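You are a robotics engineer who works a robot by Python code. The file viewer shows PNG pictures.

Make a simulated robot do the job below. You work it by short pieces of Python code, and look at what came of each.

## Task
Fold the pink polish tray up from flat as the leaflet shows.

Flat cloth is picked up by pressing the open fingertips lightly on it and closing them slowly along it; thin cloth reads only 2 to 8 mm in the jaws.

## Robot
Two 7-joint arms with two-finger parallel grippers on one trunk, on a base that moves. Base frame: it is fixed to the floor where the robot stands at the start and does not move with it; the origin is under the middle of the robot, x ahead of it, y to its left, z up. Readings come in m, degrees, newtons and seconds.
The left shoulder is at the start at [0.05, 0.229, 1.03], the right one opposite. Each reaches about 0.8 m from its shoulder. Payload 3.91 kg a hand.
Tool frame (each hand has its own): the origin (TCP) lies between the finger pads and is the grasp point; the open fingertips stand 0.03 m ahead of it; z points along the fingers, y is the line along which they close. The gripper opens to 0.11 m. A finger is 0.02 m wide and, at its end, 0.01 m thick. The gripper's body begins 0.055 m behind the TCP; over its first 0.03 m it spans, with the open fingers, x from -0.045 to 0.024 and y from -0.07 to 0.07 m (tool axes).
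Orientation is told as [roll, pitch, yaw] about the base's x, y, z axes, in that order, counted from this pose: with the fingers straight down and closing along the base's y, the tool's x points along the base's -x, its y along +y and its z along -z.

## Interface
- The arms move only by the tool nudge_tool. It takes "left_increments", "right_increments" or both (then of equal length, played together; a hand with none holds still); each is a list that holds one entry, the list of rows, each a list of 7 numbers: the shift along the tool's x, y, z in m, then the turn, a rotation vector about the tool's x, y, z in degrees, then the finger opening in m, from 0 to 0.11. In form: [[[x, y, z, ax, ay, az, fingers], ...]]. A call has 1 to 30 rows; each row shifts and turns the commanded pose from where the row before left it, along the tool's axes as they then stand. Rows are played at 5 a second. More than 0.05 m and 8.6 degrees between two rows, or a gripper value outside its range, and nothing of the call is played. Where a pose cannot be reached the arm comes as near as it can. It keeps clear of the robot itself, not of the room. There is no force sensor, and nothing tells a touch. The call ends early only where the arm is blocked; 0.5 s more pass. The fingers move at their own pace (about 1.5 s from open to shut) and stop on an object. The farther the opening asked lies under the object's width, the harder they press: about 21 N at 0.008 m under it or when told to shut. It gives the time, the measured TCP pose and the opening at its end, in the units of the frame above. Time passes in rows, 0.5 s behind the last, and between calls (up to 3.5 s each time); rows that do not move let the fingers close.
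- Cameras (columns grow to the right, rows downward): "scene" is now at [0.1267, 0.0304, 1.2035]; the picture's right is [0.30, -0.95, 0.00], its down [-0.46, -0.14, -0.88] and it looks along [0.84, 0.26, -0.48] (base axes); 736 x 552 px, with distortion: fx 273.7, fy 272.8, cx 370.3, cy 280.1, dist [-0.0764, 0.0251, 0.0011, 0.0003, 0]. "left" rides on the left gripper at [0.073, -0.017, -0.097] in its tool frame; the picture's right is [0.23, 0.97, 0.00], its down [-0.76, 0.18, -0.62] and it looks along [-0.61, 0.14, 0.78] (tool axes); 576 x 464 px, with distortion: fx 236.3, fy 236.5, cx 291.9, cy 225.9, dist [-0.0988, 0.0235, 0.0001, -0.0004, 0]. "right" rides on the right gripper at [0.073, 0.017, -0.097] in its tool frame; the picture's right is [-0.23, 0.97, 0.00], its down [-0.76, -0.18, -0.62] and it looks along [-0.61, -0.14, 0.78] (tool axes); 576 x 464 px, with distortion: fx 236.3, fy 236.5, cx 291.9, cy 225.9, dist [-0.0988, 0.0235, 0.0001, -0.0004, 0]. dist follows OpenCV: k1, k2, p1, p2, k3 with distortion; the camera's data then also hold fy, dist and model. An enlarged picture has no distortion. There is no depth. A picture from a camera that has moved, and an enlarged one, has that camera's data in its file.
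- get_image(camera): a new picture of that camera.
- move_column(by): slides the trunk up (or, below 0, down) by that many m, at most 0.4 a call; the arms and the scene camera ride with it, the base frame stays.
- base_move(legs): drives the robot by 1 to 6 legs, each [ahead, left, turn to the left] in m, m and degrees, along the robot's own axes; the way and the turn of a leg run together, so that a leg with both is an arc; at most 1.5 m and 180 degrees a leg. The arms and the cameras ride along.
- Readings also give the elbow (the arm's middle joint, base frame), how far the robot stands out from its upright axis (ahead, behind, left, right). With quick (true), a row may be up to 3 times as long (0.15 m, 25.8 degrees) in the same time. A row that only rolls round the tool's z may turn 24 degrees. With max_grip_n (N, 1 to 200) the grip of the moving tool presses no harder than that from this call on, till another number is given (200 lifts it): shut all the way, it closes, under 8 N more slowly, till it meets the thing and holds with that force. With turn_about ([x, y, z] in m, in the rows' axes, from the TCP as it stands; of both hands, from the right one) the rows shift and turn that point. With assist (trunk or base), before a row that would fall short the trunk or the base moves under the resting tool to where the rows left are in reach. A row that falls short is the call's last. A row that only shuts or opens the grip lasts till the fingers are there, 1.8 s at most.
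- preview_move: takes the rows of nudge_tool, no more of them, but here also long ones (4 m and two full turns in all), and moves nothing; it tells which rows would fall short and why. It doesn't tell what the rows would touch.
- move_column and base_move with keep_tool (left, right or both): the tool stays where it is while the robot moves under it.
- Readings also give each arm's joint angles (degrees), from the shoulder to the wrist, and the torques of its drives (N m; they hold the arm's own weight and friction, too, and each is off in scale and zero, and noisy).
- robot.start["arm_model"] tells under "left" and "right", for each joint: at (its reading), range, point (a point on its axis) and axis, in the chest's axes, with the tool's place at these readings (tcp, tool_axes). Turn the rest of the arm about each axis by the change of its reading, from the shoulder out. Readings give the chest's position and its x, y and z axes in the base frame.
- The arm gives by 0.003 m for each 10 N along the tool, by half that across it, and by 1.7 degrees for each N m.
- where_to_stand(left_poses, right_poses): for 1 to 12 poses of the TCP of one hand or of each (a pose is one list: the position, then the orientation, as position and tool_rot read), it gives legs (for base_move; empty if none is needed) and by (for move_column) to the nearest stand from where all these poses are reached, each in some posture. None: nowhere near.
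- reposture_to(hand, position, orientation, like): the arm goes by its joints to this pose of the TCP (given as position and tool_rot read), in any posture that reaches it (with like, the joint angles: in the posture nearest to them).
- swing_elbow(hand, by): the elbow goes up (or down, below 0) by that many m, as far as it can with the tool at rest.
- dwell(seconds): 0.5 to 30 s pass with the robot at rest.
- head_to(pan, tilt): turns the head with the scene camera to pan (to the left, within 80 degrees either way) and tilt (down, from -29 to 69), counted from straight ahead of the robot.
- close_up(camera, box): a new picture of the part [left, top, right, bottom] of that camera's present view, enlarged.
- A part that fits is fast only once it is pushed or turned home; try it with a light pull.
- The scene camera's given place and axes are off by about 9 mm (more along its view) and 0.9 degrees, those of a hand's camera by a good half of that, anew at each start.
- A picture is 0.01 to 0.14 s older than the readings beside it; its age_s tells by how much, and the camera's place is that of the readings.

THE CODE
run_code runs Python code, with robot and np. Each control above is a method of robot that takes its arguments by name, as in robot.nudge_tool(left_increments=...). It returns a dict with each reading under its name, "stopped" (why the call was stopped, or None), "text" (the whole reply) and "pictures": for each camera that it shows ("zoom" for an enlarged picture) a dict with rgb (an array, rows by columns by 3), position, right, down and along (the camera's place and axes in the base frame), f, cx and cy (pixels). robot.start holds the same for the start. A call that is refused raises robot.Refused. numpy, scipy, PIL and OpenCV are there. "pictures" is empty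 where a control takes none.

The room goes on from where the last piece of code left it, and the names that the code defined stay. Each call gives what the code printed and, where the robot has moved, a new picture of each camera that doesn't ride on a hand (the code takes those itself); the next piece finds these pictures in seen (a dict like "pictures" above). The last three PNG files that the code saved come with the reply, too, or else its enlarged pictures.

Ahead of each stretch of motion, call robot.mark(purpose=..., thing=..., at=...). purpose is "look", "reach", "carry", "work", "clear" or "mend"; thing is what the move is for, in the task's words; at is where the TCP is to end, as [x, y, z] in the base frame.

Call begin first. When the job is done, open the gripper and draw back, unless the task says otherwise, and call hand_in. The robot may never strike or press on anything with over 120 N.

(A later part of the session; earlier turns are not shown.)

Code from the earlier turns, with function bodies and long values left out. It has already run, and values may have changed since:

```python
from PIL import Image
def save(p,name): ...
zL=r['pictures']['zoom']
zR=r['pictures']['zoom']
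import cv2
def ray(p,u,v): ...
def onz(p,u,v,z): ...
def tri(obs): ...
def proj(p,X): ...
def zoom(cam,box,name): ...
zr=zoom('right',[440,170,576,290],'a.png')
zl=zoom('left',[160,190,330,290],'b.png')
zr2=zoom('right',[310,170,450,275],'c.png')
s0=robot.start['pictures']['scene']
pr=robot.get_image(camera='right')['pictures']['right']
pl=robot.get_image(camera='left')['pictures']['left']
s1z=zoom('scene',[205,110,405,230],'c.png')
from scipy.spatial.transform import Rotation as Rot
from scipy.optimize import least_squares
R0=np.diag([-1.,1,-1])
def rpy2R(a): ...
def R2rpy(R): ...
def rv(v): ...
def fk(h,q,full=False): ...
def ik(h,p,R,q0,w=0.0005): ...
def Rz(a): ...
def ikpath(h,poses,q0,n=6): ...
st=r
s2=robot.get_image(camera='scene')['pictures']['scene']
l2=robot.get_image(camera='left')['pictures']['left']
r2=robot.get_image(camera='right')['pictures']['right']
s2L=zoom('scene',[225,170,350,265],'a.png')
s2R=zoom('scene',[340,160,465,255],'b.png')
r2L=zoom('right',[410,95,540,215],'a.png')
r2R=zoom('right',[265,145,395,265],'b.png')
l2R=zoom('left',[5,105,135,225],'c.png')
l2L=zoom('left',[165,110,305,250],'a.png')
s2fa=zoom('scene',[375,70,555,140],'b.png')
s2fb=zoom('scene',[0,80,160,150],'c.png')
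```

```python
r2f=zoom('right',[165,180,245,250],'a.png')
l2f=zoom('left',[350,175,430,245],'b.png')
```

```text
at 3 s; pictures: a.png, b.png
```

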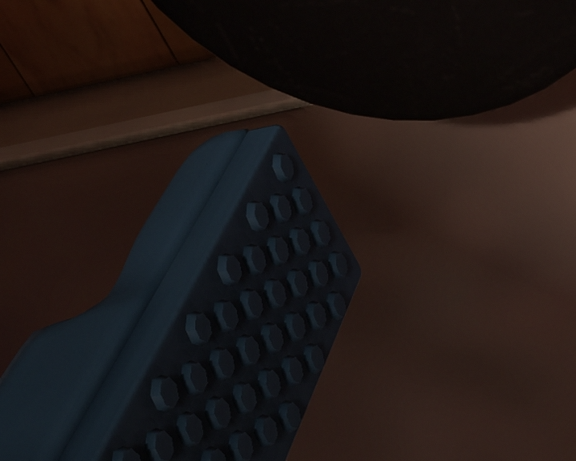

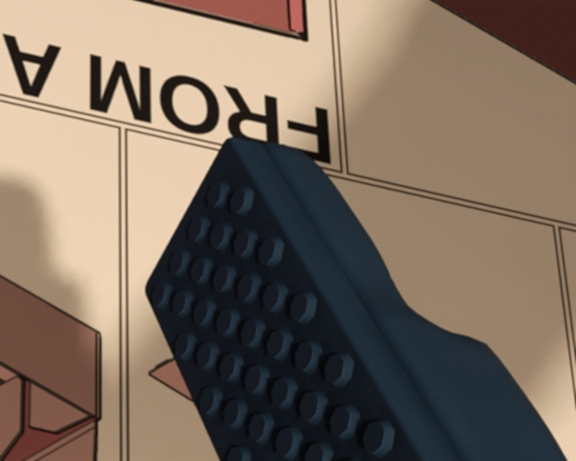

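```python
OBS=[] # (pic, cam, view, name,u,v)
def add(p,cam,view,**k):
    for n,(u,v) in k.items(): OBS.append((p,cam,view,n,u,v))
add(s2L,'scene','s2',inNL=(77,431),inFL=(115,223),tipNL=(236,499),chNL=(311,517),wallNL=(421,511),slitNL=(419,399),slitFL=(416,178),tipFL=(268,142),chFL=(328,117),wallFL=(417,102),slotNL=(426,339),slotFL=(424,224))
add(s2R,'scene','s2',inNR=(635,323),inFR=(531,146),tipNR=(525,423),chNR=(472,457),wallNR=(369,482),slitNR=(332,376),slitFR=(255,170),tipFR=(373,105),chFR=(313,95),wallFR=(226,100),slotNR=(304,322),slotFR=(265,215))
add(r2L,'right','r2',inNL=(445,114),inFL=(400,340),tipNL=(311,67),chNL=(250,61),wallNL=(157,88),slitNL=(158,205),slitFL=(157,423),tipFL=(272,438),slotNL=(152,266),slotFL=(152,379))
add(r2R,'right','r2',inNR=(74,245),inFR=(161,397),tipNR=(142,137),chNR=(180,95),wallNR=(251,57),slitNR=(286,158),slitFR=(354,347),tipFR=(273,418),chFR=(317,421),wallFR=(377,408),slotNR=(309,206),slotFR=(345,305))
add(l2R,'left','l2',inNR=(55,170),inFR=(219,389),tipNR=(118,75),chNR=(156,45),wallNR=(241,41),slitNR=(311,170),slitFR=(442,407),slotNR=(353,236),slotFR=(420,358))
add(l2L,'left','l2',inNL=(375,161),inFL=(380,345),tipNL=(257,68),chNL=(202,37),wallNL=(123,23),slitNL=(149,137),slitFL=(194,346),tipFL=(296,396),chFL=(263,409),wallFL=(208,411))
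add(zL,'scene','s0',inNL=(72,348),inFL=(119,195),tipNL=(211,412),chNL=(277,433),wallNL=(382,436),slitNL=(384,351),slitFL=(395,182),tipFL=(260,144),chFL=(320,130),wallFL=(400,125))
add(zR,'scene','s0',inNR=(615,322),inFR=(522,176),tipNR=(499,392),chNR=(443,414),wallNR=(341,424),slitNR=(310,339),slitFR=(245,174),tipFR=(363,131),chFR=(307,120),wallFR=(219,118))
add(s1z,'scene','s1',inNL=(56,356),inFL=(61,268),tipNL=(146,376),chNL=(188,380),wallNL=(243,373),slitNL=(238,328),slitFL=(222,238),inNR=(673,242),inFR=(622,174),tipNR=(620,286),wallNR=(546,314),slitNR=(525,275),slitFR=(482,193),wallFR=(471,165),wallFL=(218,206))
add(zr,'right','r0',inNL=(394,132),tipNL=(276,120),chNL=(224,122),slitNL=(158,209),inFL=(377,267))
add(zr2,'right','r0',tipNR=(202,376),chNR=(234,347))
add(zl,'left','l0',inNL=(457,247),tipNL=(363,202),chNL=(323,189),slitNL=(285,252))
def pose(r,h): return np.array(r[h+'_position']),rpy2R(r[h+'_tool_rot'])
# finger obs: pic,cam,view,hand pose,sx,sy,u,v,rigid
FO=[(r2R,'right','r2',pose(st,'right'),1,1,465,68,1),(r2R,'right','r2',pose(st,'right'),-1,1,464,178,1),
(r2f,'right','r2',pose(st,'right'),1,-1,281,125,1),(r2f,'right','r2',pose(st,'right'),-1,-1,362,271,1),
(l2L,'left','l2',pose(st,'left'),1,-1,191,160,1),(l2L,'left','l2',pose(st,'left'),-1,-1,190,256,1),
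(l2f,'left','l2',pose(st,'left'),1,1,230,138,1),(l2f,'left','l2',pose(st,'left'),-1,1,145,291,1),
(s2fa,'scene','s2',pose(st,'right'),1,1,134,375,0),(s2fa,'scene','s2',pose(st,'right'),1,-1,586,366,0),(s2fa,'scene','s2',pose(st,'right'),-1,-1,561,335,0),
(s2fb,'scene','s2',pose(st,'left'),-1,1,146,330,0),(s2fb,'scene','s2',pose(st,'left'),1,1,78,367,0),(s2fb,'scene','s2',pose(st,'left'),1,-1,575,356,0)]
cams=['scene','left','right'];views=['s0','s1','s2','r0','r2','l0','l2'];feat=['in','tip','ch','wall','slit','slot']
def corr(p,c,vw=None):
    B=np.stack([p['right'],p['down'],p['along']],1);U,_,Vt=np.linalg.svd(B);B=U@Vt
    o=np.array(p['position'])+B@c[:3];B=B@rv(c[3:])
    if vw is not None: o=o+vw[:3];B=rv(vw[3:])@B
    q=dict(p);q.update(position=o,right=B[:,0],down=B[:,1],along=B[:,2]);return q
def unpack(x):
    return dict(zip(cams,x[:18].reshape(3,6))),dict(zip(views,x[18:60].reshape(7,6))),x[60:64],dict(zip(feat,x[64:76].reshape(6,2))),x[76:79]
def bpt(bp,uv):
    a=np.radians(bp[3]);return np.array([bp[0]+uv[1]*np.cos(a)-uv[0]*np.sin(a),bp[1]+uv[1]*np.sin(a)+uv[0]*np.cos(a),bp[2]])
def res(x,det=False):
    C,V,bp,D,fg=unpack(x);r=[]
    for p,cam,vw,n,u,v in OBS:
        d=D[n[:-2]]*[1 if n[-1]=='L' else -1,1 if n[-2]=='F' else -1]
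        r+=list((proj(corr(p,C[cam],V[vw]),bpt(bp,d))[0]-[u,v])/1.2)
    for p,cam,vw,(P,R),sx,sy,u,v,rg in FO:
        X=P+R@np.array([sx*fg[0],sy*(0.055+fg[1]),fg[2]])
        r+=list((proj(corr(p,C[cam],None if rg else V[vw]),X)[0]-[u,v])/(2.5 if rg else 6))
    if det: return np.array(r)
    for c,s in zip(cams,(1,.55,.55)): r+=list(C[c]/np.array([.005,.005,.008,.55,.55,.55])/s)
    for w in views: r+=list(V[w]/np.array([.001,.001,.001,.08,.08,.08]))
    r+=list((fg-[0.01,0.0005,0.03])/[.001,.0007,.0007])
    return np.array(r)
x0=np.r_[np.zeros(60),0.845,0.19,0.771,18,0.233,0.063,0.17,0.11,0.148,0.125,0.109,0.127,0.109,0.07,0.105,0.036,0.01,0,0.03]
sol=least_squares(res,x0,x_scale='jac');C,V,bp,D,fg=unpack(sol.x)
sd=np.sqrt(np.diag(np.linalg.inv(sol.jac.T@sol.jac)))
print(C);print(V);print(bp,sd[60:64]);print(D);print(fg);e=res(sol.x,True);print(np.sqrt((e**2).mean()),e[-28:].round(1))
```

```text
{'scene': array([-0.0101,  0.0058,  0.0151,  0.2456, -0.5819,  0.8151]), 'left': array([-0.0004,  0.0023,  0.0014,  0.1541,  0.3597,  0.1228]), 'right': array([ 0.0027, -0.0023, -0.0057, -0.1081,  0.3111,  0.0435])}
{'s0': array([ 0.0005,  0.0002, -0.0003, -0.0072,  0.0031,  0.0097]), 's1': array([ 0.0002,  0.0003, -0.0002, -0.0051,  0.006 ,  0.0554]), 's2': array([-0.0006,  0.    ,  0.0003,  0.0291, -0.0124, -0.0727]), 'r0': array([ 0.0002, -0.0009,  0.0006, -0.0444, -0.0292, -0.0383]), 'r2': array([0.0001, 0.0002, 0.001 , 0.0482, 0.0025, 0.021 ]), 'l0': array([ 0.0003, -0.0006,  0.0004, -0.0248, -0.0268, -0.0321]), 'l2': array([ 0.0001,  0.0004, -0.0007,  0.0462,  0.0501,  0.0139])}
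[ 0.8233  0.1968  0.78   18.0163] [0.0014 0.0006 0.0013 0.0935]
{'in': array([0.2235, 0.0609]), 'tip': array([0.1657, 0.1057]), 'ch': array([0.1411, 0.119 ]), 'wall': array([0.1038, 0.1232]), 'slit': array([0.1044, 0.0675]), 'slot': array([0.1016, 0.0352])}
[0.0098 0.0009 0.03  ]
0.6252413211818006 [-0.4  0.2  0.1 -1.1  0.2 -0.4  0.4  0.5 -0.5  0.7  0.1  0.2  0.1 -0.4  0.2 -0.1  0.2  0.1  0.2  0.1 -0.2  0.   0.2 -0.6 -0.2 -0.8  0.6 -0.6]
at 3 s; pictures: none, as the robot has not moved
```

```python
def cc(p,cam): return corr(p,C[cam])
def rect(p,org,yaw,z,ur,vr,s=1500):
    # top view: picture right = -u, up = +v
    us=np.arange(ur[1],ur[0],-1/s);vs=np.arange(vr[1],vr[0],-1/s);U,Vv=np.meshgrid(us,vs);a=np.radians(yaw)
    X=np.stack([org[0]+Vv*np.cos(a)-U*np.sin(a),org[1]+Vv*np.sin(a)+U*np.cos(a),U*0+z],-1).reshape(-1,3)
    m=proj(p,X).reshape(U.shape+(2,)).astype(np.float32)
    return cv2.remap(p['rgb'],m[...,0],m[...,1],cv2.INTER_CUBIC)
im=rect(corr(s2L,C['scene'],V['s2']),bp,bp[3],bp[2],(0.05,0.25),(-0.14,0.14),4000)
im=np.clip((im.astype(float)-120)*2.0+60,0,255).astype(np.uint8)
for k in range(0,21): cv2.line(im,(k*40,0),(k*40,15 if k%5 else 30),(255,255,255),1)
for k in range(0,29): cv2.line(im,(0,k*40),(15 if (k-14)%5 else 30,k*40),(255,255,255),1)
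Image.fromarray(im).save('a.png')
ZT=0.778
r2c=corr(r2,C['right'],V['r2']);s2c=corr(s2,C['scene'],V['s2']);l2c=corr(l2,C['left'],V['l2'])
print('corner',onz(r2c,238,49,ZT),onz(s2c,470,327,ZT),onz(corr(zr2,C['right'],V['r0']),58,108,ZT))
print('front',onz(s2c,100,330,ZT),onz(r2c,430,2,ZT),onz(l2c,330,37,ZT))
print('right',onz(s2c,426,157,ZT),onz(r2c,303,270,ZT))
print('leaf',onz(s2c,194,284,ZT),onz(s2c,231,216,ZT), tri([(corr(s2fb,C['scene']),660,134),(corr(s0,C['scene']),296,201)]))
# finger profile
Pr,Rr=pose(st,'right');pc=corr(s2fa,C['scene'],V['s2'])
for u,v in [(134,375),(100,373),(89,340),(92,300),(98,240),(84,236),(81,200),(88,110),(90,0)]:
    o,d=ray(pc,u,v);o=Rr.T@(o-Pr);d=Rr.T@d
    print((u,v),o+d*(0.01-o[0])/d[0],o+d*(0.004-o[0])/d[0])
```

```text
corner [ 0.567  -0.0506  0.778 ] [ 0.5675 -0.0525  0.778 ] [ 0.5674 -0.0529  0.778 ]
front [0.4852 0.5343 0.778 ] [0.5344 0.2046 0.778 ] [0.5001 0.4277 0.778 ]
right [1.0895 0.0169 0.778 ] [1.0275 0.0114 0.778 ]
leaf [0.5936 0.4244 0.778 ] [0.784  0.4439 0.778 ] (array([0.7273, 0.4252, 1.0459]), [0.0002, 0.0002])
(134, 375) [0.01   0.0562 0.0298] [0.004  0.0554 0.0322]
(100, 373) [0.01   0.0647 0.0292] [0.004  0.0641 0.0316]
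(89, 340) [0.01   0.0679 0.0217] [0.004  0.0673 0.0239]
(92, 300) [0.01   0.0677 0.0131] [0.004  0.0672 0.0151]
(98, 240) [0.01   0.0672 0.001 ] [0.004  0.0666 0.0028]
(84, 236) [0.01   0.0704 0.0002] [0.004  0.0699 0.002 ]
(81, 200) [ 0.01    0.0715 -0.0066] [ 0.004  0.071 -0.005]
(88, 110) [ 0.01    0.0709 -0.0223] [ 0.004   0.0704 -0.021 ]
(90, 0) [ 0.01    0.0716 -0.0394] [ 0.004   0.0712 -0.0384]
at 3 s; pictures: a.png
```

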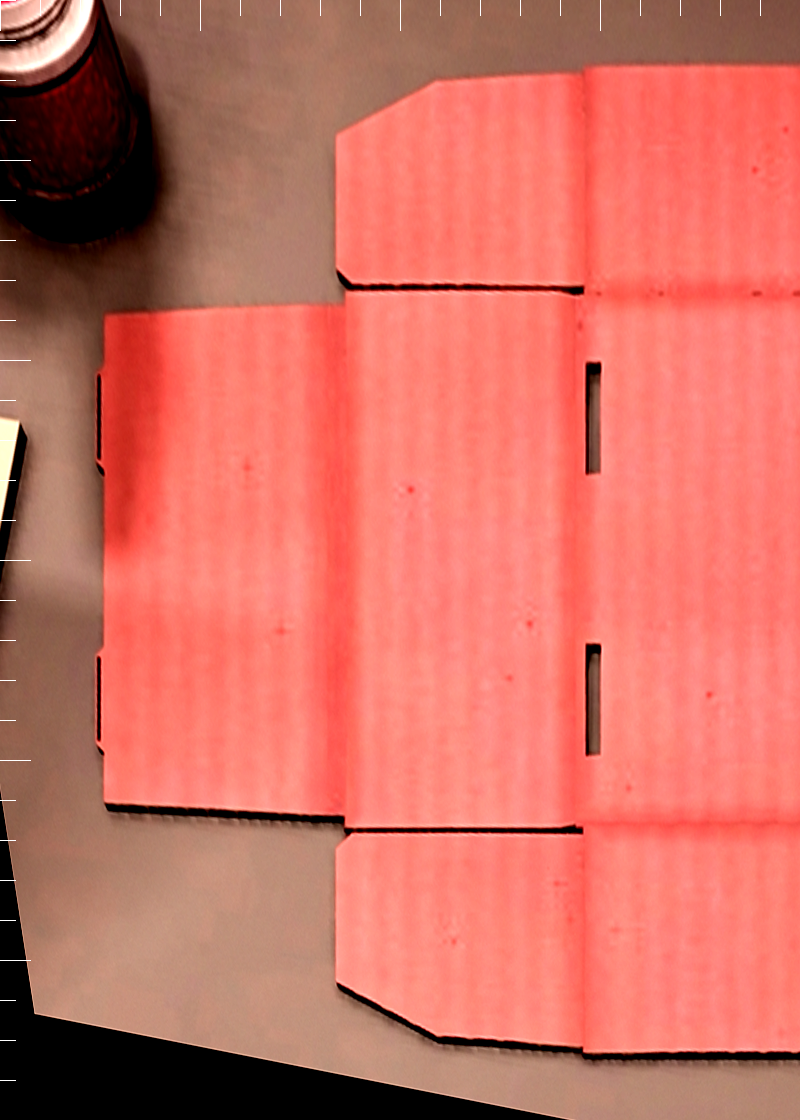

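```python
from scipy.interpolate import CubicSpline, PchipInterpolator
from scipy.spatial.transform import Slerp
TC=np.array([0.5673,-0.052,0.]);TY=8.0
def W(d,l,z): return TC+Rz(TY)@np.array([d,l,z])
def toW(X): return Rz(TY).T@(np.array(X)-TC)
def B(u,v,h,b=None):
    b=bp if b is None else b
    return bpt(b,(u,v))+np.array([0,0,h])   # h above the card's top face
def toB(X,b=None):
    b=bp if b is None else b
    d=Rz(b[3]).T@(np.array(X)-b[:3]);return np.array([d[1],d[0],d[2]])
def ori(yaw,fwd=0,left=0,b=None):
    # yaw rel. to blank; fwd: fingers point away from robot; left: fingers point to the left
    b=bp if b is None else b
    return Rz(b[3])@rv([0,-fwd,0])@rv([left,0,0])@Rz(yaw)@R0
def at(X,R,w,tp=(0,0,0.03)): return (np.array(X)-R@np.array(tp,float),R,w)
cmd={h:(np.array(st[h+'_position']),rpy2R([0,0,8.0]),0.11) for h in ('left','right')}
cmd['right'][0][2]=1.069;cmd['left'][0][2]=1.0708
def path(poses,n,ease=True,wts=None):
    P=np.array([p[0] for p in poses]);Rs=Rot.from_matrix([p[1] for p in poses]);ws=np.array([p[2] for p in poses])
    d=np.array([max(np.linalg.norm(P[i+1]-P[i]),(Rs[i+1]*Rs[i].inv()).magnitude()*0.25,1e-4) for i in range(len(P)-1)]) if wts is None else np.array(wts,float)
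    s=np.r_[0,np.cumsum(d)];s/=s[-1]
    t=np.linspace(0,1,n+1)[1:]
    if ease: t=0.5*t+0.5*(t*t*(3-2*t))
    f=PchipInterpolator(s,P);sl=Slerp(s,Rs);t=np.clip(t,0,1)
    return [(f(x),sl(x).as_matrix(),float(np.interp(x,s,ws))) for x in t]
def rows(p0,poses):
    out=[]
    for p in poses:
        out.append([*(p0[1].T@(p[0]-p0[0])),*np.degrees(Rot.from_matrix(p0[1].T@p[1]).as_rotvec()),float(np.clip(p[2],0,0.11))]);p0=p
    return [[float(x) for x in r] for r in out]
def mk(left,right):
    n=max(len(left or []),len(right or []));k={};E={}
    for h,pp in (('left',left),('right',right)):
        if pp:
            pp=list(pp)+[pp[-1]]*(n-len(pp));k[h+'_increments']=[rows(cmd[h],pp)];E[h]=pp[-1]
            a=np.array(k[h+'_increments'][0]);assert np.linalg.norm(a[:,:3],axis=1).max()<0.05 and np.linalg.norm(a[:,3:6],axis=1).max()<8.6,(h,np.linalg.norm(a[:,:3],axis=1).max(),np.linalg.norm(a[:,3:6],axis=1).max())
    return k,E
def pre(left=None,right=None):
    k,E=mk(left,right);print(robot.preview_move(**k)['text'])
LOG=[]
def rep(r):
    print('t',r['time'],'stopped',r['stopped'],'chest',r['chest position'])
    for h in ('left','right'):
        P,R=pose(r,h);print(h,'meas-cmd mm (blank u,v,h)',((toB(P)-toB(cmd[h][0]))*1000).round(1),'deg',np.degrees(Rot.from_matrix(R@cmd[h][1].T).as_rotvec()).round(2),'w',r[h+'_width'],'q',r[h+'_joint angles'],'tq',r[h+'_joint torques'])
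def go(left=None,right=None,**kw):
    global st
    k,E=mk(left,right);r=robot.nudge_tool(**k,**kw);cmd.update(E);st=r;LOG.append((dict(cmd),r))
    rep(r)
    if r['stopped']: print(r['text'])
    return r
ZB=bp[2]
hov=at(B(-0.06,-0.01,0.015),ori(0,14),0.055,(0.01,0,0.03))
via=at(B(-0.085,-0.05,0.09),ori(-3,11),0.065,(0.01,0,0.03))
Pr_=path([cmd['right'],via,hov],11)
pre(right=Pr_)
```

```text
every row is in reach
at 3 s; pictures: scene
```

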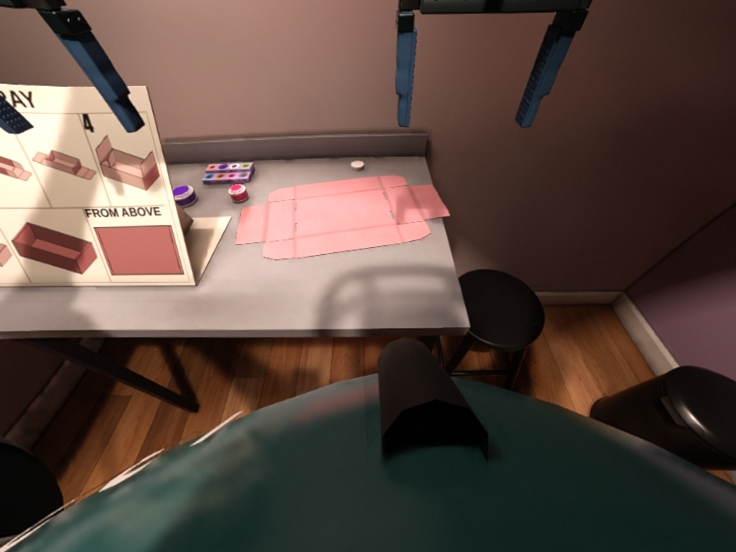

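```python
robot.mark(purpose='reach',thing='pink polish tray',at=[float(x) for x in hov[0]])
go(right=Pr_)
def pic(cam,name=None):
    p=robot.get_image(camera=cam)['pictures'][cam]
    if name: save(p,name)
    return p
r3=pic('right','a.png')
```

```text
t 5.9 stopped None chest [0.2359, 0.0388, 1.0301]
left meas-cmd mm (blank u,v,h) [0.  0.3 1. ] deg [0.09 0.11 0.1 ] w 0.1103 q [122.6, 58.3, -90.3, 95.7, 111.1, -115.1, 42.1] tq [9.52, -3.04, 5.1, -2.03, 0.0, -0.14, -0.02]
right meas-cmd mm (blank u,v,h) [1.4 0.7 0.5] deg [-0.22  0.03  0.04] w 0.0548 q [91.2, 0.9, -97.2, 52.5, -94.2, 74.7, -137.0] tq [17.2, 0.91, 4.93, -0.84, -0.11, -0.2, 0.01]
at 6 s; pictures: scene, a.png
```

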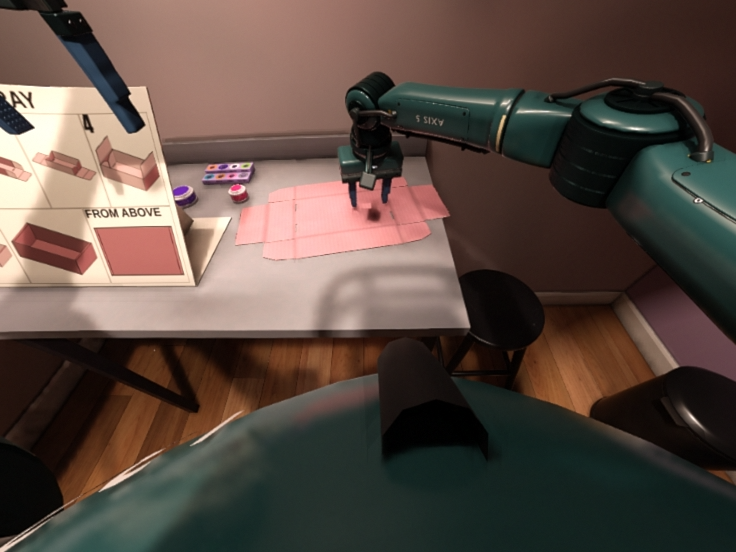

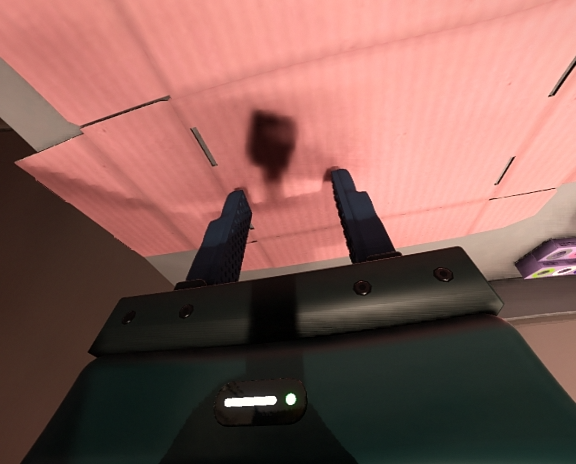

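```python
r3a=zoom('right',[5,80,275,270],'a.png')
r3b=zoom('right',[440,45,576,235],'b.png')
r3c=zoom('right',[225,150,365,240],'c.png')
```

```text
at 6 s; pictures: a.png, b.png, c.png
```

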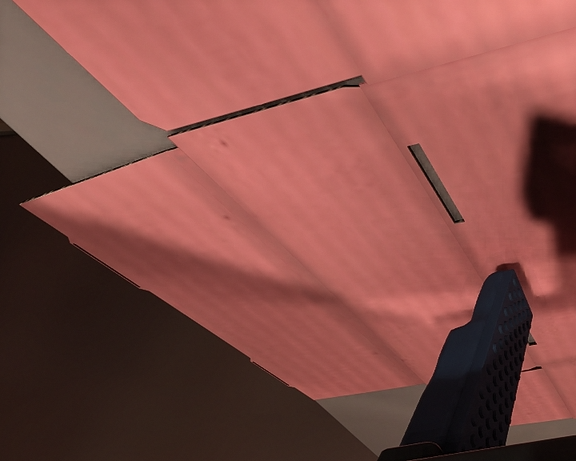

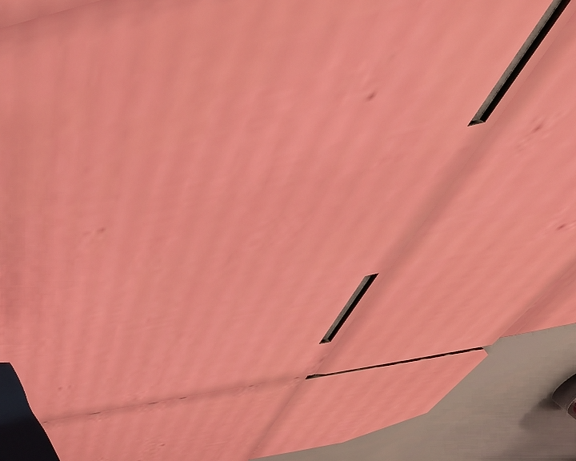

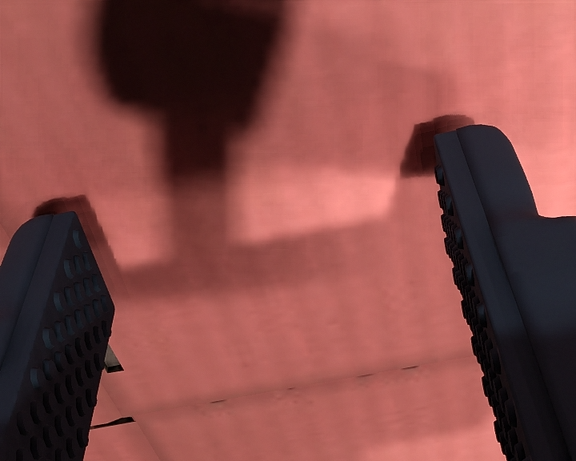

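```python
FO=[f+(0.11,) if len(f)==9 else f for f in FO]
add(r3a,'right','r3',sbNR=(413,145),saNR=(459,222),slitNR=(363,80),inNR=(20,204),inFR=(316,400),slitFR=(541,368))
add(r3b,'right','r3',saNL=(476,124),saFL=(372,274),sbFL=(325,343),slitFL=(306,377),tipFL=(427,413),chFL=(343,442))
add(s2L,'scene','s2',sbNL=(426,363),saNL=(425,315),saFL=(424,245),sbFL=(424,203))
add(s2R,'scene','s2',sbNR=(312,345),saNR=(296,300),saFR=(272,235),sbFR=(258,196))
st3=st
FO+=[(r3c,'right','r3',pose(st3,'right'),1,-1,75,211,1,0.0548),(r3c,'right','r3',pose(st3,'right'),-1,-1,115,310,1,0.0548),(r3c,'right','r3',pose(st3,'right'),1,1,434,134,1,0.0548)]
views=['s0','s1','s2','r0','r2','l0','l2','r3'];feat=['in','tip','ch','wall','slit','slot','sa','sb']
def unpack(x):
    a=18+6*len(views);b=a+4+2*len(feat)
    return dict(zip(cams,x[:18].reshape(3,6))),dict(zip(views,x[18:a].reshape(-1,6))),x[a:a+4],dict(zip(feat,x[a+4:b].reshape(-1,2))),x[b:b+3]
def res(x,det=False):
    C,V,bp,D,fg=unpack(x);r=[]
    for p,cam,vw,n,u,v in OBS:
        d=D[n[:-2]]*[1 if n[-1]=='L' else -1,1 if n[-2]=='F' else -1]
        r+=list((proj(corr(p,C[cam],V[vw]),bpt(bp,d))[0]-[u,v])/(2 if vw=='r3' else 1.2))
    for p,cam,vw,(P,R),sx,sy,u,v,rg,w in FO:
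        X=P+R@np.array([sx*fg[0],sy*(w/2+fg[1]),fg[2]])
        r+=list((proj(corr(p,C[cam],None if rg else V[vw]),X)[0]-[u,v])/(2.5 if rg else 6))
    if det: return np.array(r)
    for c,s in zip(cams,(1,.55,.55)): r+=list(C[c]/np.array([.005,.005,.008,.55,.55,.55])/s)
    for w in views: r+=list(V[w]/np.array([.001,.001,.001,.1,.1,.1]))
    r+=list((fg-[0.01,0.0005,0.03])/[.001,.0007,.0007])
    return np.array(r)
x0=np.r_[np.concatenate([C[c] for c in cams]),np.zeros(6*len(views)),bp,np.concatenate([D[f] for f in feat[:6]]),0.1016,0.0215,0.1016,0.049,fg]
sol=least_squares(res,x0,x_scale='jac');C,V,bp,D,fg=unpack(sol.x)
sd=np.sqrt(np.diag(np.linalg.inv(sol.jac.T@sol.jac)))
print(C);print(V['r3']);print(bp,sd[66:70]);print(D);print(fg);e=res(sol.x,True);print(np.sqrt((e**2).mean()))
P,R=pose(st3,'right');cp=np.array(r3a['position'])
for sy in (1,-1):
    X=P+R@np.array([0.01,sy*0.03,0.03]);X=cp+V['r3'][:3]+rv(V['r3'][3:])@(X-cp);print('tip in blank',toB(X),' cmd',toB(cmd['right'][0]+cmd['right'][1]@np.array([0.01,sy*0.03,0.03])))
```

```text
{'scene': array([-0.0097,  0.0055,  0.0154,  0.2212, -0.6227,  0.7669]), 'left': array([-0.0003,  0.0022,  0.0022,  0.1609,  0.3483,  0.0755]), 'right': array([ 0.0013, -0.0013, -0.0043, -0.004 ,  0.4788,  0.022 ])}
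[ 0.0006 -0.0009  0.0004 -0.0574 -0.0192 -0.0255]
[ 0.8235  0.1971  0.7797 18.077 ] [0.001  0.0005 0.0011 0.0891]
{'in': array([0.2236, 0.0609]), 'tip': array([0.1657, 0.1057]), 'ch': array([0.1411, 0.119 ]), 'wall': array([0.1038, 0.1231]), 'slit': array([0.1044, 0.0675]), 'slot': array([0.1016, 0.0352]), 'sa': array([0.1017, 0.0213]), 'sb': array([0.1016, 0.0489])}
[0.0098 0.0006 0.03  ]
1.0007717806003582
tip in blank [-0.0302 -0.0093  0.016 ]  cmd [-0.0302 -0.0103  0.0153]
tip in blank [-0.0902 -0.0094  0.0163]  cmd [-0.0902 -0.0103  0.0153]
at 6 s; pictures: none, as the robot has not moved
```

```python
cmd['right']=(cmd['right'][0]+Rz(bp[3])@np.array([0.001,0,0.0008]),cmd['right'][1],cmd['right'][2])
bp0=bp.copy();ZB=bp[2]
bt=np.r_[W(0.108,0.14,ZB),8.0]
def pinR(b,h,tilt): return at(B(-0.06,-0.01,h,b),ori(0,tilt,0,b),0.055,(0.01,0,0.03))
Pr_=path([cmd['right'],pinR(bp0,0.002,14),pinR(bp0,-0.0025,14)],4,wts=[1,1])
for t in np.linspace(0,1,15)[1:]:
    s=0.3*t+0.7*t*t*(3-2*t);Pr_.append(pinR(bp0+(bt-bp0)*s,-0.0025,14*(1-s)))
wl=0.07
hovL=at(B(0.075,-0.140,0.03,bt),ori(-90,15,0,bt),wl,(0,-wl/2,0.02))
viaL=at(B(0.17,-0.10,0.15,bt),ori(-50,8,0,bt),0.085)
Pl_=path([cmd['left'],viaL,hovL],18)
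pre(Pl_,Pr_)
for o in ikpath('left',[(Rz(8).T@(p[0]-np.array(st['chest position'])),Rz(8).T@p[1]) for p in Pl_[2::3]],st['left_joint angles'],3): print(*o)
```

```text
every row is in reach
[ 122.   60.  -89.  108.  113. -111.   41.] 0.0 0.0 [0.195 0.488 0.09 ]
[ 120.   60.  -87.  121.  114. -105.   38.] 0.0 0.0 [0.199 0.488 0.085]
[115.  56. -87. 132. 109. -96.  33.] 0.0 0.0 [0.223 0.473 0.083]
[110.  46. -91. 137.  99. -90.  28.] 0.0 0.0 [0.266 0.438 0.077]
[104.  37. -96. 138.  86. -86.  23.] 0.0 0.0 [0.304 0.398 0.061]
[ 100.   30. -101.  137.   77.  -84.   18.] 0.0 0.0 [0.324 0.368 0.045]
at 6 s; pictures: scene
```

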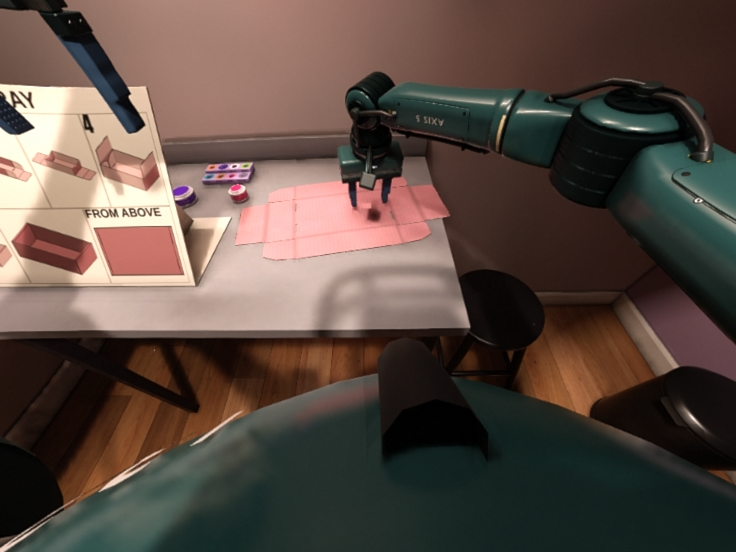

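```python
robot.mark(purpose='carry',thing='pink polish tray',at=[float(x) for x in Pr_[-1][0]])
go(Pl_,Pr_)
r4=pic('right','a.png');l4=pic('left','b.png')
```

```text
t 10.3 stopped None chest [0.2335, 0.0397, 1.027]
left meas-cmd mm (blank u,v,h) [ 0.7 -1.1 -0.1] deg [-0.1  -0.01  0.1 ] w 0.0699 q [106.0, 29.0, -105.8, 136.9, 79.2, -79.0, 18.9] tq [9.84, -0.15, 4.76, -1.0, -0.2, -0.25, -0.01]
right meas-cmd mm (blank u,v,h) [0.  2.3 4.3] deg [ 0.07 -0.5   0.  ] w 0.0545 q [94.2, 25.0, -99.7, 102.6, -88.4, 81.3, -102.8] tq [8.51, 0.1, 2.16, 0.64, 0.8, 0.53, 0.02]
at 10 s; pictures: scene, a.png, b.png
```

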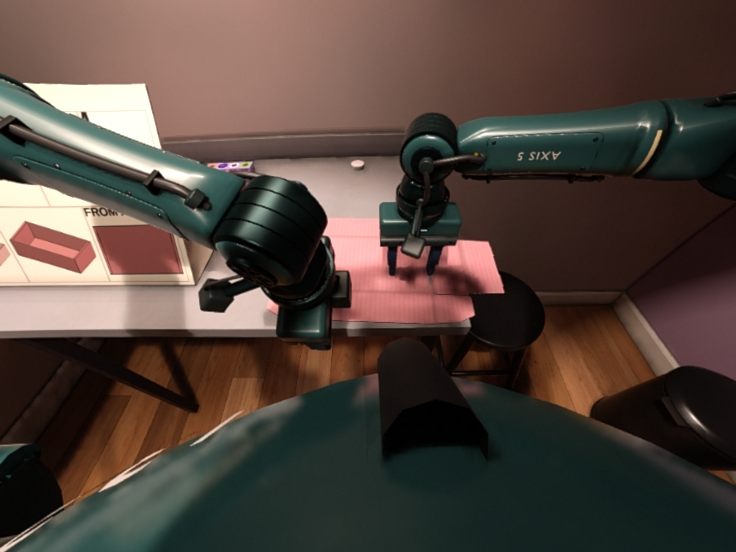

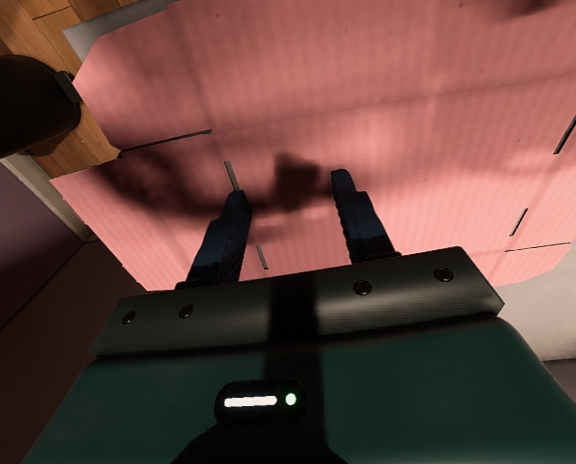

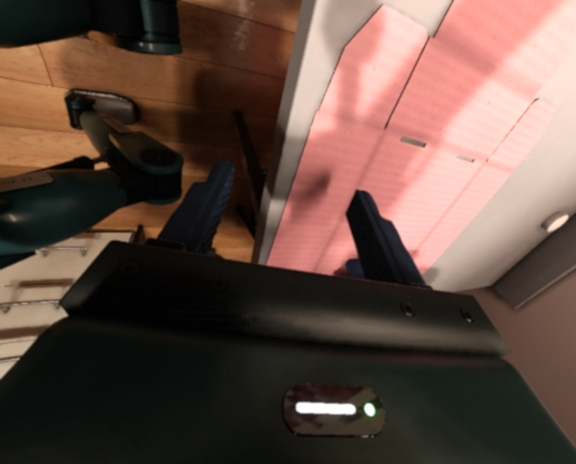

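```python
st4=st
l4a=zoom('left',[290,0,560,200],'a.png')
r4a=zoom('right',[40,0,300,280],'b.png')
s4a=zoom('scene',[320,205,520,345],'c.png')
```

```text
at 10 s; pictures: a.png, b.png, c.png
```

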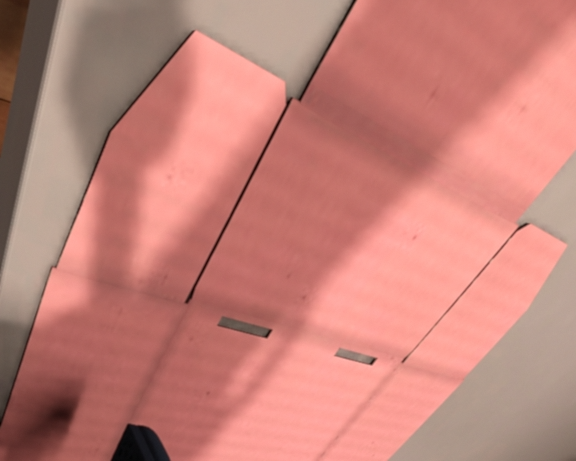

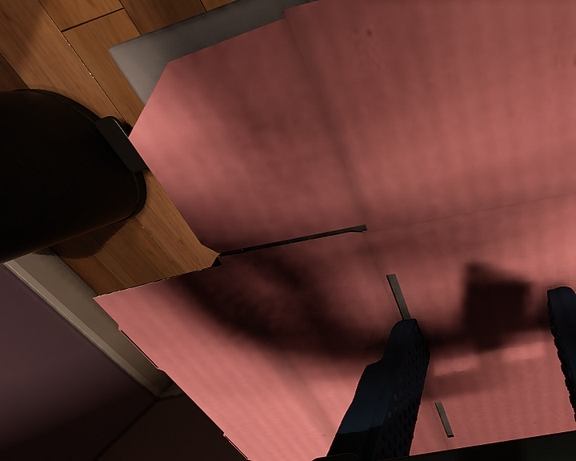

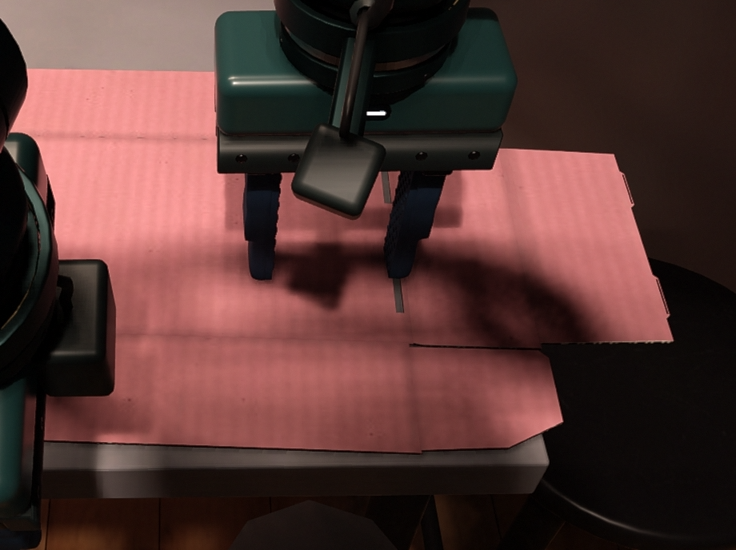

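```python
def fuv(n): return D[n[:-2]]*[1 if n[-1]=='L' else -1,1 if n[-2]=='F' else -1]
def fitb(sets,b0,freez=True):
    def f(x):
        b=np.r_[x[:2],x[2] if freez else ZB,x[3]];r=[(x[2]-ZB)*1e-3]
        for p,cam,k in sets:
            q=cc(p,cam)
            for n,uv in k.items(): r+=list(proj(q,bpt(b,fuv(n)))[0]-uv)
        return np.array(r)
    s=least_squares(f,np.array(b0,float),x_scale=[.001,.001,.001,.3]);b=s.x.copy()
    if not freez:b[2]=ZB
    print('blank W',toW(b[:3]),'yaw',round(b[3]-8,2),'rms',np.sqrt((s.fun**2).mean()).round(2));return b
A=(l4a,'left',dict(tipNL=(196,31),chNL=(111,131),wallNL=(52,267),slitNL=(189,302),sbNL=(220,321),saNL=(270,334),saFL=(337,353),sbFL=(375,361),slitFL=(403,362),tipFL=(567,243)))
Bq=(r4a,'right',dict(tipNR=(129,136),chNR=(169,62),wallNR=(285,10),slitNR=(366,228),sbNR=(391,275),sbFR=(451,436),saFR=(438,402),inNR=(93,298)))
Cq=(s4a,'scene',dict(inNR=(673,341),inFR=(614,154),tipNR=(563,422),chNR=(510,447),wallNR=(421,452),slitNR=(409,345),sbNR=(400,312)))
bL=fitb([A],bt);bR=fitb([Bq],bt);bS=fitb([Cq],bt);b4=fitb([A,Bq,Cq],bt)
P,R=pose(st4,'right');print('pin',toB(P+R@[0,0,0.03],bR))
P,R=pose(st4,'left');print('left pad',toB(P+R@[0,-0.035,0.03],bL),toB(cmd['left'][0]+cmd['left'][1]@[0,-0.035,0.03],b4))
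print(toW(onz(cc(r4a,'right'),108,48,0.778)),toW(onz(cc(s4a,'scene'),548,462,0.778)))
```

```text
blank W [0.1364 0.1463 0.7805] yaw -3.08 rms 0.91
blank W [0.1336 0.1504 0.7802] yaw -2.94 rms 0.58
blank W [0.1337 0.1493 0.7809] yaw -2.98 rms 0.38
blank W [0.1356 0.1471 0.7792] yaw -3.54 rms 3.35
pin [-0.071  -0.0195  0.0013]
left pad [ 0.06   -0.1705  0.0194] [ 0.0576 -0.1689  0.0208]
[0.0008 0.0001 0.778 ] [ 0.0019 -0.0011  0.778 ]
at 10 s; pictures: none, as the robot has not moved
```

```python
z1=zoom('right',[215,150,375,230],'a.png')
z2=zoom('scene',[378,255,442,295],'b.png')
P,R=pose(st4,'right')
q=cc(z2,'scene');print(proj(q,[P+R@[0.01,sy*0.028,0.03] for sy in (1,-1)]))
q=cc(z1,'right');print(proj(q,[P+R@[0.0098,sy*0.0279,0.03] for sy in (1,-1)]))
```

```text
[[198.7252 281.7552]
 [569.7919 276.9726]]
[[404.9174 174.3322]
 [ 95.1944 238.9787]]
at 10 s; pictures: a.png, b.png
```

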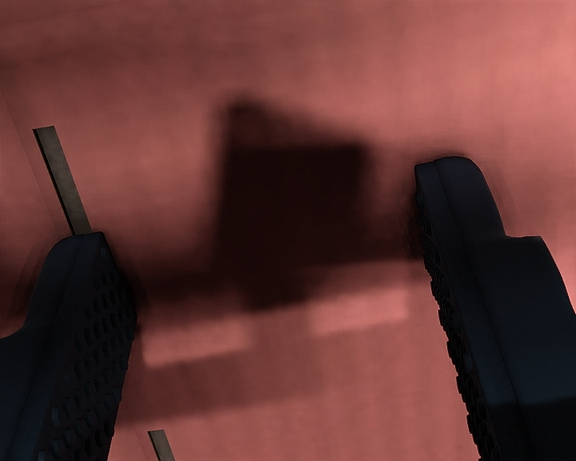

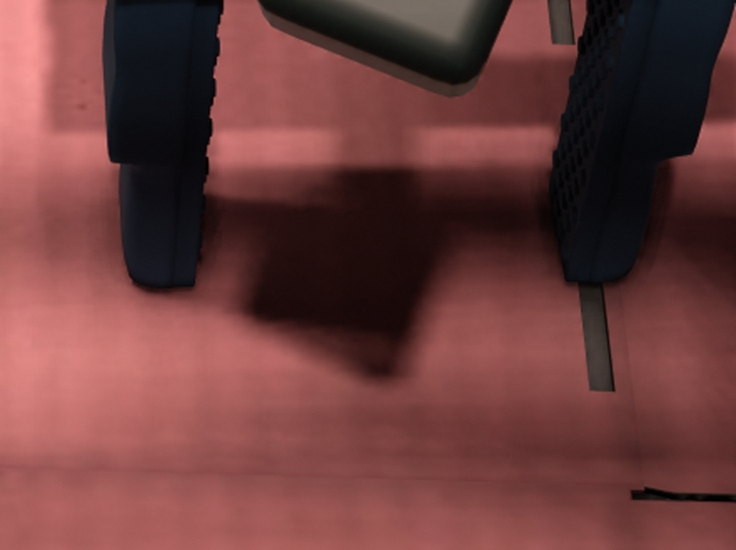

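```python
for p,s_,h in [(pr,robot.start,'right'),(r2,LOG[0][1] if False else None,'right'),(r3a,st3,'right'),(r4a,st4,'right'),(z1,st4,'right'),(pl,robot.start,'left'),(l4a,st4,'left')]:
    if s_ is None: P,R=FO[0][3]
    else: P,R=pose(s_,h)
    print(h,R.T@(p['position']-P),R.T@p['right'],R.T@p['along'],p['f'])
```

```text
right [ 0.0734  0.0157 -0.096 ] [-0.2284  0.9735 -0.0011] [-0.6071 -0.1416  0.7818] 236.3
right [ 0.0716  0.0154 -0.0983] [-0.2281  0.9736  0.0033] [-0.6061 -0.1446  0.7821] 236.3
right [ 0.0728  0.0177 -0.0957] [-0.2285  0.9736 -0.0008] [-0.6069 -0.1419  0.782 ] 450.2
right [ 0.0734  0.0175 -0.0981] [-0.2267  0.9739 -0.0006] [-0.6053 -0.1404  0.7836] 351.2
right [ 0.0734  0.0175 -0.0981] [-0.2267  0.9739 -0.0006] [-0.6053 -0.1404  0.7836] 832.7
left [ 0.0747 -0.017  -0.0977] [0.2284 0.9736 0.0004] [-0.6067  0.142   0.7821] 236.3
left [ 0.0728 -0.0165 -0.0978] [ 0.2257  0.9743 -0.0017] [-0.6064  0.1418  0.7824] 451.4
at 10 s; pictures: none, as the robot has not moved
```

```python
def nomB(h):
    s=1 if h=='left' else -1
    r=np.array([s*0.228,0.9737,0]);a=np.array([-0.6066,s*0.142,0.7822]);r/=np.linalg.norm(r);a-=r*(a@r);a/=np.linalg.norm(a)
    return np.array([0.073,-s*0.017,-0.097]),np.stack([r,np.cross(a,r),a],1)
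def meanpose(p,P,R,h):
    o,Bn=nomB(h);Bc=np.stack([p['right'],p['down'],p['along']],1);R2=Rot.from_matrix(Bc@Bn.T);Rm=Rot.concatenate([R2,Rot.from_matrix(R)]).mean().as_matrix()
    return (P+np.array(p['position'])-Rm@o)/2,Rm
def handcam(p,h,P,R,c):
    o,Bn=nomB(h);o=o+Bn@c[:3];Bn=Bn@rv(c[3:]);Bw=R@Bn
    q=dict(p);q.update(position=P+R@o,right=Bw[:,0],down=Bw[:,1],along=Bw[:,2]);return q
TP={'r0':meanpose(pr,*pose(robot.start,'right'),'right'),'l0':meanpose(pl,*pose(robot.start,'left'),'left'),
'r2':meanpose(r2,*FO[0][3],'right'),'l2':meanpose(l2,*FO[4][3],'left'),'r3':meanpose(r3a,*pose(st3,'right'),'right'),
'r4':meanpose(r4a,*pose(st4,'right'),'right'),'l4':meanpose(l4a,*pose(st4,'left'),'left')}
for (p,cam,k),vw in ((A,'l4'),(Bq,'r4'),(Cq,'s4')): add(p,cam,vw,**k)
add(z1,'right','r4',sbNR=(43,127),saFR=(156,430));add(z2,'scene','s4',sbNR=(603,390),slitNR=(631,495))
l4f=zoom('left',[205,150,375,230],'a.png')
# finger observations: pic,cam,view,toolview,sx,sy,u,v,w
FO2=[(f[0],f[1],f[2],(f[2] if f[8] else ('r2' if f[0] is s2fa else 'l2')),f[4],f[5],f[6],f[7],f[9]) for f in FO]
FO2+=[(z1,'right','r4','r4',1,1,415,166,0.0547),(z1,'right','r4','r4',1,-1,103,232,0.0547),(z2,'scene','s4','r4',1,1,194,286,0.0547),(z2,'scene','s4','r4',1,-1,566,280,0.0547)]
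views=['s0','s1','s2','r0','r2','l0','l2','r3','r4','l4','s4']
def res2(x,det=False):
    C,V,b1,D,fg=unpack(x);b2=np.r_[x[-3:-1],b1[2],x[-1]];r=[]
    T={w:(TP[w][0]+V[w][:3],rv(V[w][3:])@TP[w][1]) for w in TP};cache={}
    def cam_(p,cam,vw):
        if id(p) not in cache: cache[id(p)]=corr(p,C[cam],V[vw]) if cam=='scene' else handcam(p,cam,*T[vw],C[cam])
        return cache[id(p)]
    for p,cam,vw,n,u,v in OBS:
        d=D[n[:-2]]*[1 if n[-1]=='L' else -1,1 if n[-2]=='F' else -1]
        r+=list((proj(cam_(p,cam,vw),bpt(b2 if vw[1]=='4' else b1,d))[0]-[u,v])/(2 if p is z2 else 1.2))
    for p,cam,vw,tv,sx,sy,u,v,w in FO2:
        X=T[tv][0]+T[tv][1]@np.array([sx*fg[0],sy*(w/2+fg[1]),fg[2]])
        r+=list((proj(cam_(p,cam,vw),X)[0]-[u,v])/(2 if cam!='scene' else 4))
    if det: return np.array(r)
    for c,s in zip(cams,(1,.55,.55)): r+=list(C[c]/np.array([.005,.005,.008,.55,.55,.55])/s)
    for w in views: r+=list(V[w]/np.array([.001,.001,.001,.1,.1,.1])/(1 if w[0]=='s' else .7))
    r+=list((fg-[0.01,0.0005,0.03])/[.001,.0007,.0004])
    return np.array(r)
x0=np.r_[np.concatenate([C[c] for c in cams]),np.zeros(6*len(views)),bp0,np.concatenate([D[f] for f in feat]),fg,bS[0],bS[1],bS[3]]
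sol=least_squares(res2,x0,x_scale='jac');C,V,b1,D,fg=unpack(sol.x);bp=np.r_[sol.x[-3:-1],b1[2],sol.x[-1]];ZB=bp[2]
print(C);print(V);print(b1,bp,toW(bp[:3]));print(D);print(fg);e=res2(sol.x,True);print(np.sqrt((e**2).mean()),np.abs(e).max())
T={w:(TP[w][0]+V[w][:3],rv(V[w][3:])@TP[w][1]) for w in TP}
for sy in (1,-1): print('pin',toB(T['r4'][0]+T['r4'][1]@[0,sy*.032,.03]))
print('left true',toB(T['l4'][0]),'cmd',toB(cmd['left'][0]),np.degrees(Rot.from_matrix(T['l4'][1]@cmd['left'][1].T).as_rotvec()))
print('r3',toB(T['r3'][0]+T['r3'][1]@[0.01,0,.03],b1))
```

```text
{'scene': array([-0.0086,  0.005 ,  0.0156,  0.2501, -0.6655,  0.7396]), 'left': array([-0.0023,  0.0019,  0.    ,  0.125 ,  0.3928,  0.0475]), 'right': array([ 0.0007, -0.0003, -0.0053, -0.1082,  0.4052, -0.0466])}
{'s0': array([ 0.0006,  0.0001, -0.0004,  0.0072,  0.0114,  0.0071]), 's1': array([ 0.0005,  0.0002, -0.0001, -0.0128, -0.0113,  0.0657]), 's2': array([-0.0009,  0.0002,  0.0006,  0.0188, -0.0119, -0.0607]), 'r0': array([ 0.0001, -0.0004, -0.    , -0.0383,  0.0011, -0.0338]), 'r2': array([-0.0003,  0.0004,  0.0004,  0.0353, -0.0055,  0.0307]), 'l0': array([ 0.0002, -0.0002,  0.0003, -0.008 , -0.024 , -0.0131]), 'l2': array([-0.0002,  0.0002, -0.0004,  0.0096,  0.0207,  0.0064]), 'r3': array([ 0.0001, -0.0002, -0.0004,  0.0017,  0.0056,  0.0024]), 'r4': array([-0.0002, -0.0003, -0.0001,  0.016 , -0.0009,  0.003 ]), 'l4': array([ 0.0002,  0.0004,  0.0003,  0.0194, -0.0153,  0.0136]), 's4': array([ 0.    , -0.0001, -0.0002,  0.0145,  0.0109, -0.0132])}
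[ 0.8226  0.1963  0.7814 18.1299] [0.6792 0.1136 0.7814 5.0489] [0.1338 0.1484 0.7814]
{'in': array([0.223 , 0.0608]), 'tip': array([0.1653, 0.1055]), 'ch': array([0.1407, 0.1188]), 'wall': array([0.1035, 0.1228]), 'slit': array([0.1041, 0.0673]), 'slot': array([0.1013, 0.0351]), 'sa': array([0.1012, 0.0212]), 'sb': array([0.1013, 0.0489])}
[0.0097 0.0008 0.0301]
0.5971248729020663 3.607735077015377
pin [-0.0371 -0.0219  0.0006]
pin [-0.101  -0.0186  0.0005]
left true [ 0.0601 -0.1413  0.0572] cmd [ 0.0594 -0.1404  0.0567] [-0.0387 -0.0683  0.0526]
r3 [-0.0584 -0.0084  0.0131]
at 10 s; pictures: a.png
```

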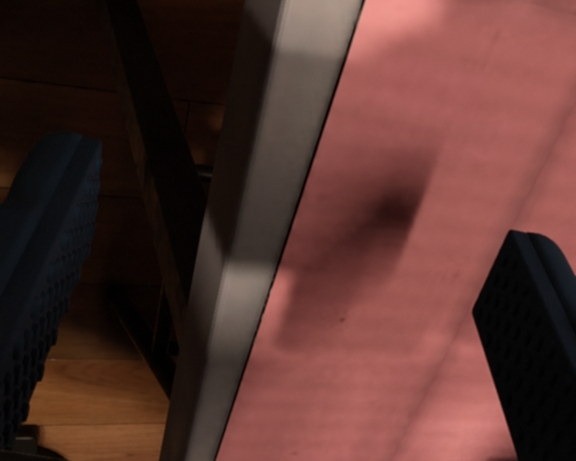

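```python
FO2+=[(l4f,'left','l4','l4',1,-1,101,141,0.07),(l4f,'left','l4','l4',1,1,510,230,0.07),(l4f,'left','l4','l4',-1,1,472,313,0.07)]
def res3(x):
    C,V,b1,D,fg=unpack(x);P=TP['r4'][0]+V['r4'][:3];R=rv(V['r4'][3:])@TP['r4'][1]
    return np.r_[res2(x),((P+R@[0,0,fg[2]])[2]-b1[2]-0.00005)/0.0002]
sol=least_squares(res3,sol.x,x_scale='jac');C,V,b1,D,fg=unpack(sol.x);bp=np.r_[sol.x[-3:-1],b1[2],sol.x[-1]];ZB=bp[2]
T={w:(TP[w][0]+V[w][:3],rv(V[w][3:])@TP[w][1]) for w in TP}
print(C,bp,D,fg);print('left true',toB(T['l4'][0]),'cmd',toB(cmd['left'][0]))
cmd['left']=(0.4*cmd['left'][0]+0.6*T['l4'][0],cmd['left'][1],cmd['left'][2])
TH=0.0016;HW=0.0566;VC=0.0663
def liftL(v,h,tilt,w,sy,u=0.075,a=0.0): return at(B(u,v,h),ori(-90,tilt),w,(0,sy*w/2,0.03-a))
hv=liftL(-0.129,0.002,2.2,0.11,-1)
Pl_=path([cmd['left'],liftL(-0.137,0.014,6,0.11,-1),hv],6)
pre(Pl_)
robot.mark(purpose='reach',thing='near long wall of the tray',at=[float(x) for x in hv[0]])
go(Pl_)
st5=st;l5=pic('left','a.png')
l5a=zoom('left',[150,90,290,230],'b.png');l5b=zoom('left',[200,0,470,220],'c.png')
```

```text
{'scene': array([-0.0088,  0.0051,  0.0151,  0.2589, -0.6527,  0.755 ]), 'left': array([-0.0023,  0.0019,  0.0001,  0.125 ,  0.3764,  0.0658]), 'right': array([ 0.0007, -0.0001, -0.006 , -0.0911,  0.3801, -0.0364])} [0.679  0.1136 0.7816 5.0207] {'in': array([0.223 , 0.0608]), 'tip': array([0.1653, 0.1056]), 'ch': array([0.1407, 0.1188]), 'wall': array([0.1036, 0.1229]), 'slit': array([0.1041, 0.0674]), 'slot': array([0.1013, 0.0352]), 'sa': array([0.1013, 0.0212]), 'sb': array([0.1013, 0.0489])} [0.0098 0.0011 0.0301]
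left true [ 0.0601 -0.1413  0.0572] cmd [ 0.0594 -0.1403  0.0564]
every row is in reach
t 11.9 stopped None chest [0.2358, 0.0398, 1.0296]
left meas-cmd mm (blank u,v,h) [-1.   0.6  0.2] deg [ 0.1   0.01 -0.12] w 0.11 q [101.1, 31.9, -106.8, 117.3, 91.2, -75.8, -8.9] tq [11.32, 0.34, 5.35, -0.45, -0.13, -0.06, 0.04]
right meas-cmd mm (blank u,v,h) [0.4 2.  4.3] deg [ 0.06 -0.4   0.  ] w 0.0544 q [94.1, 24.9, -99.9, 102.6, -88.6, 81.1, -102.7] tq [8.69, 0.64, 2.64, 0.58, 0.7, 0.25, -0.01]
at 12 s; pictures: scene, a.png, b.png, c.png
```

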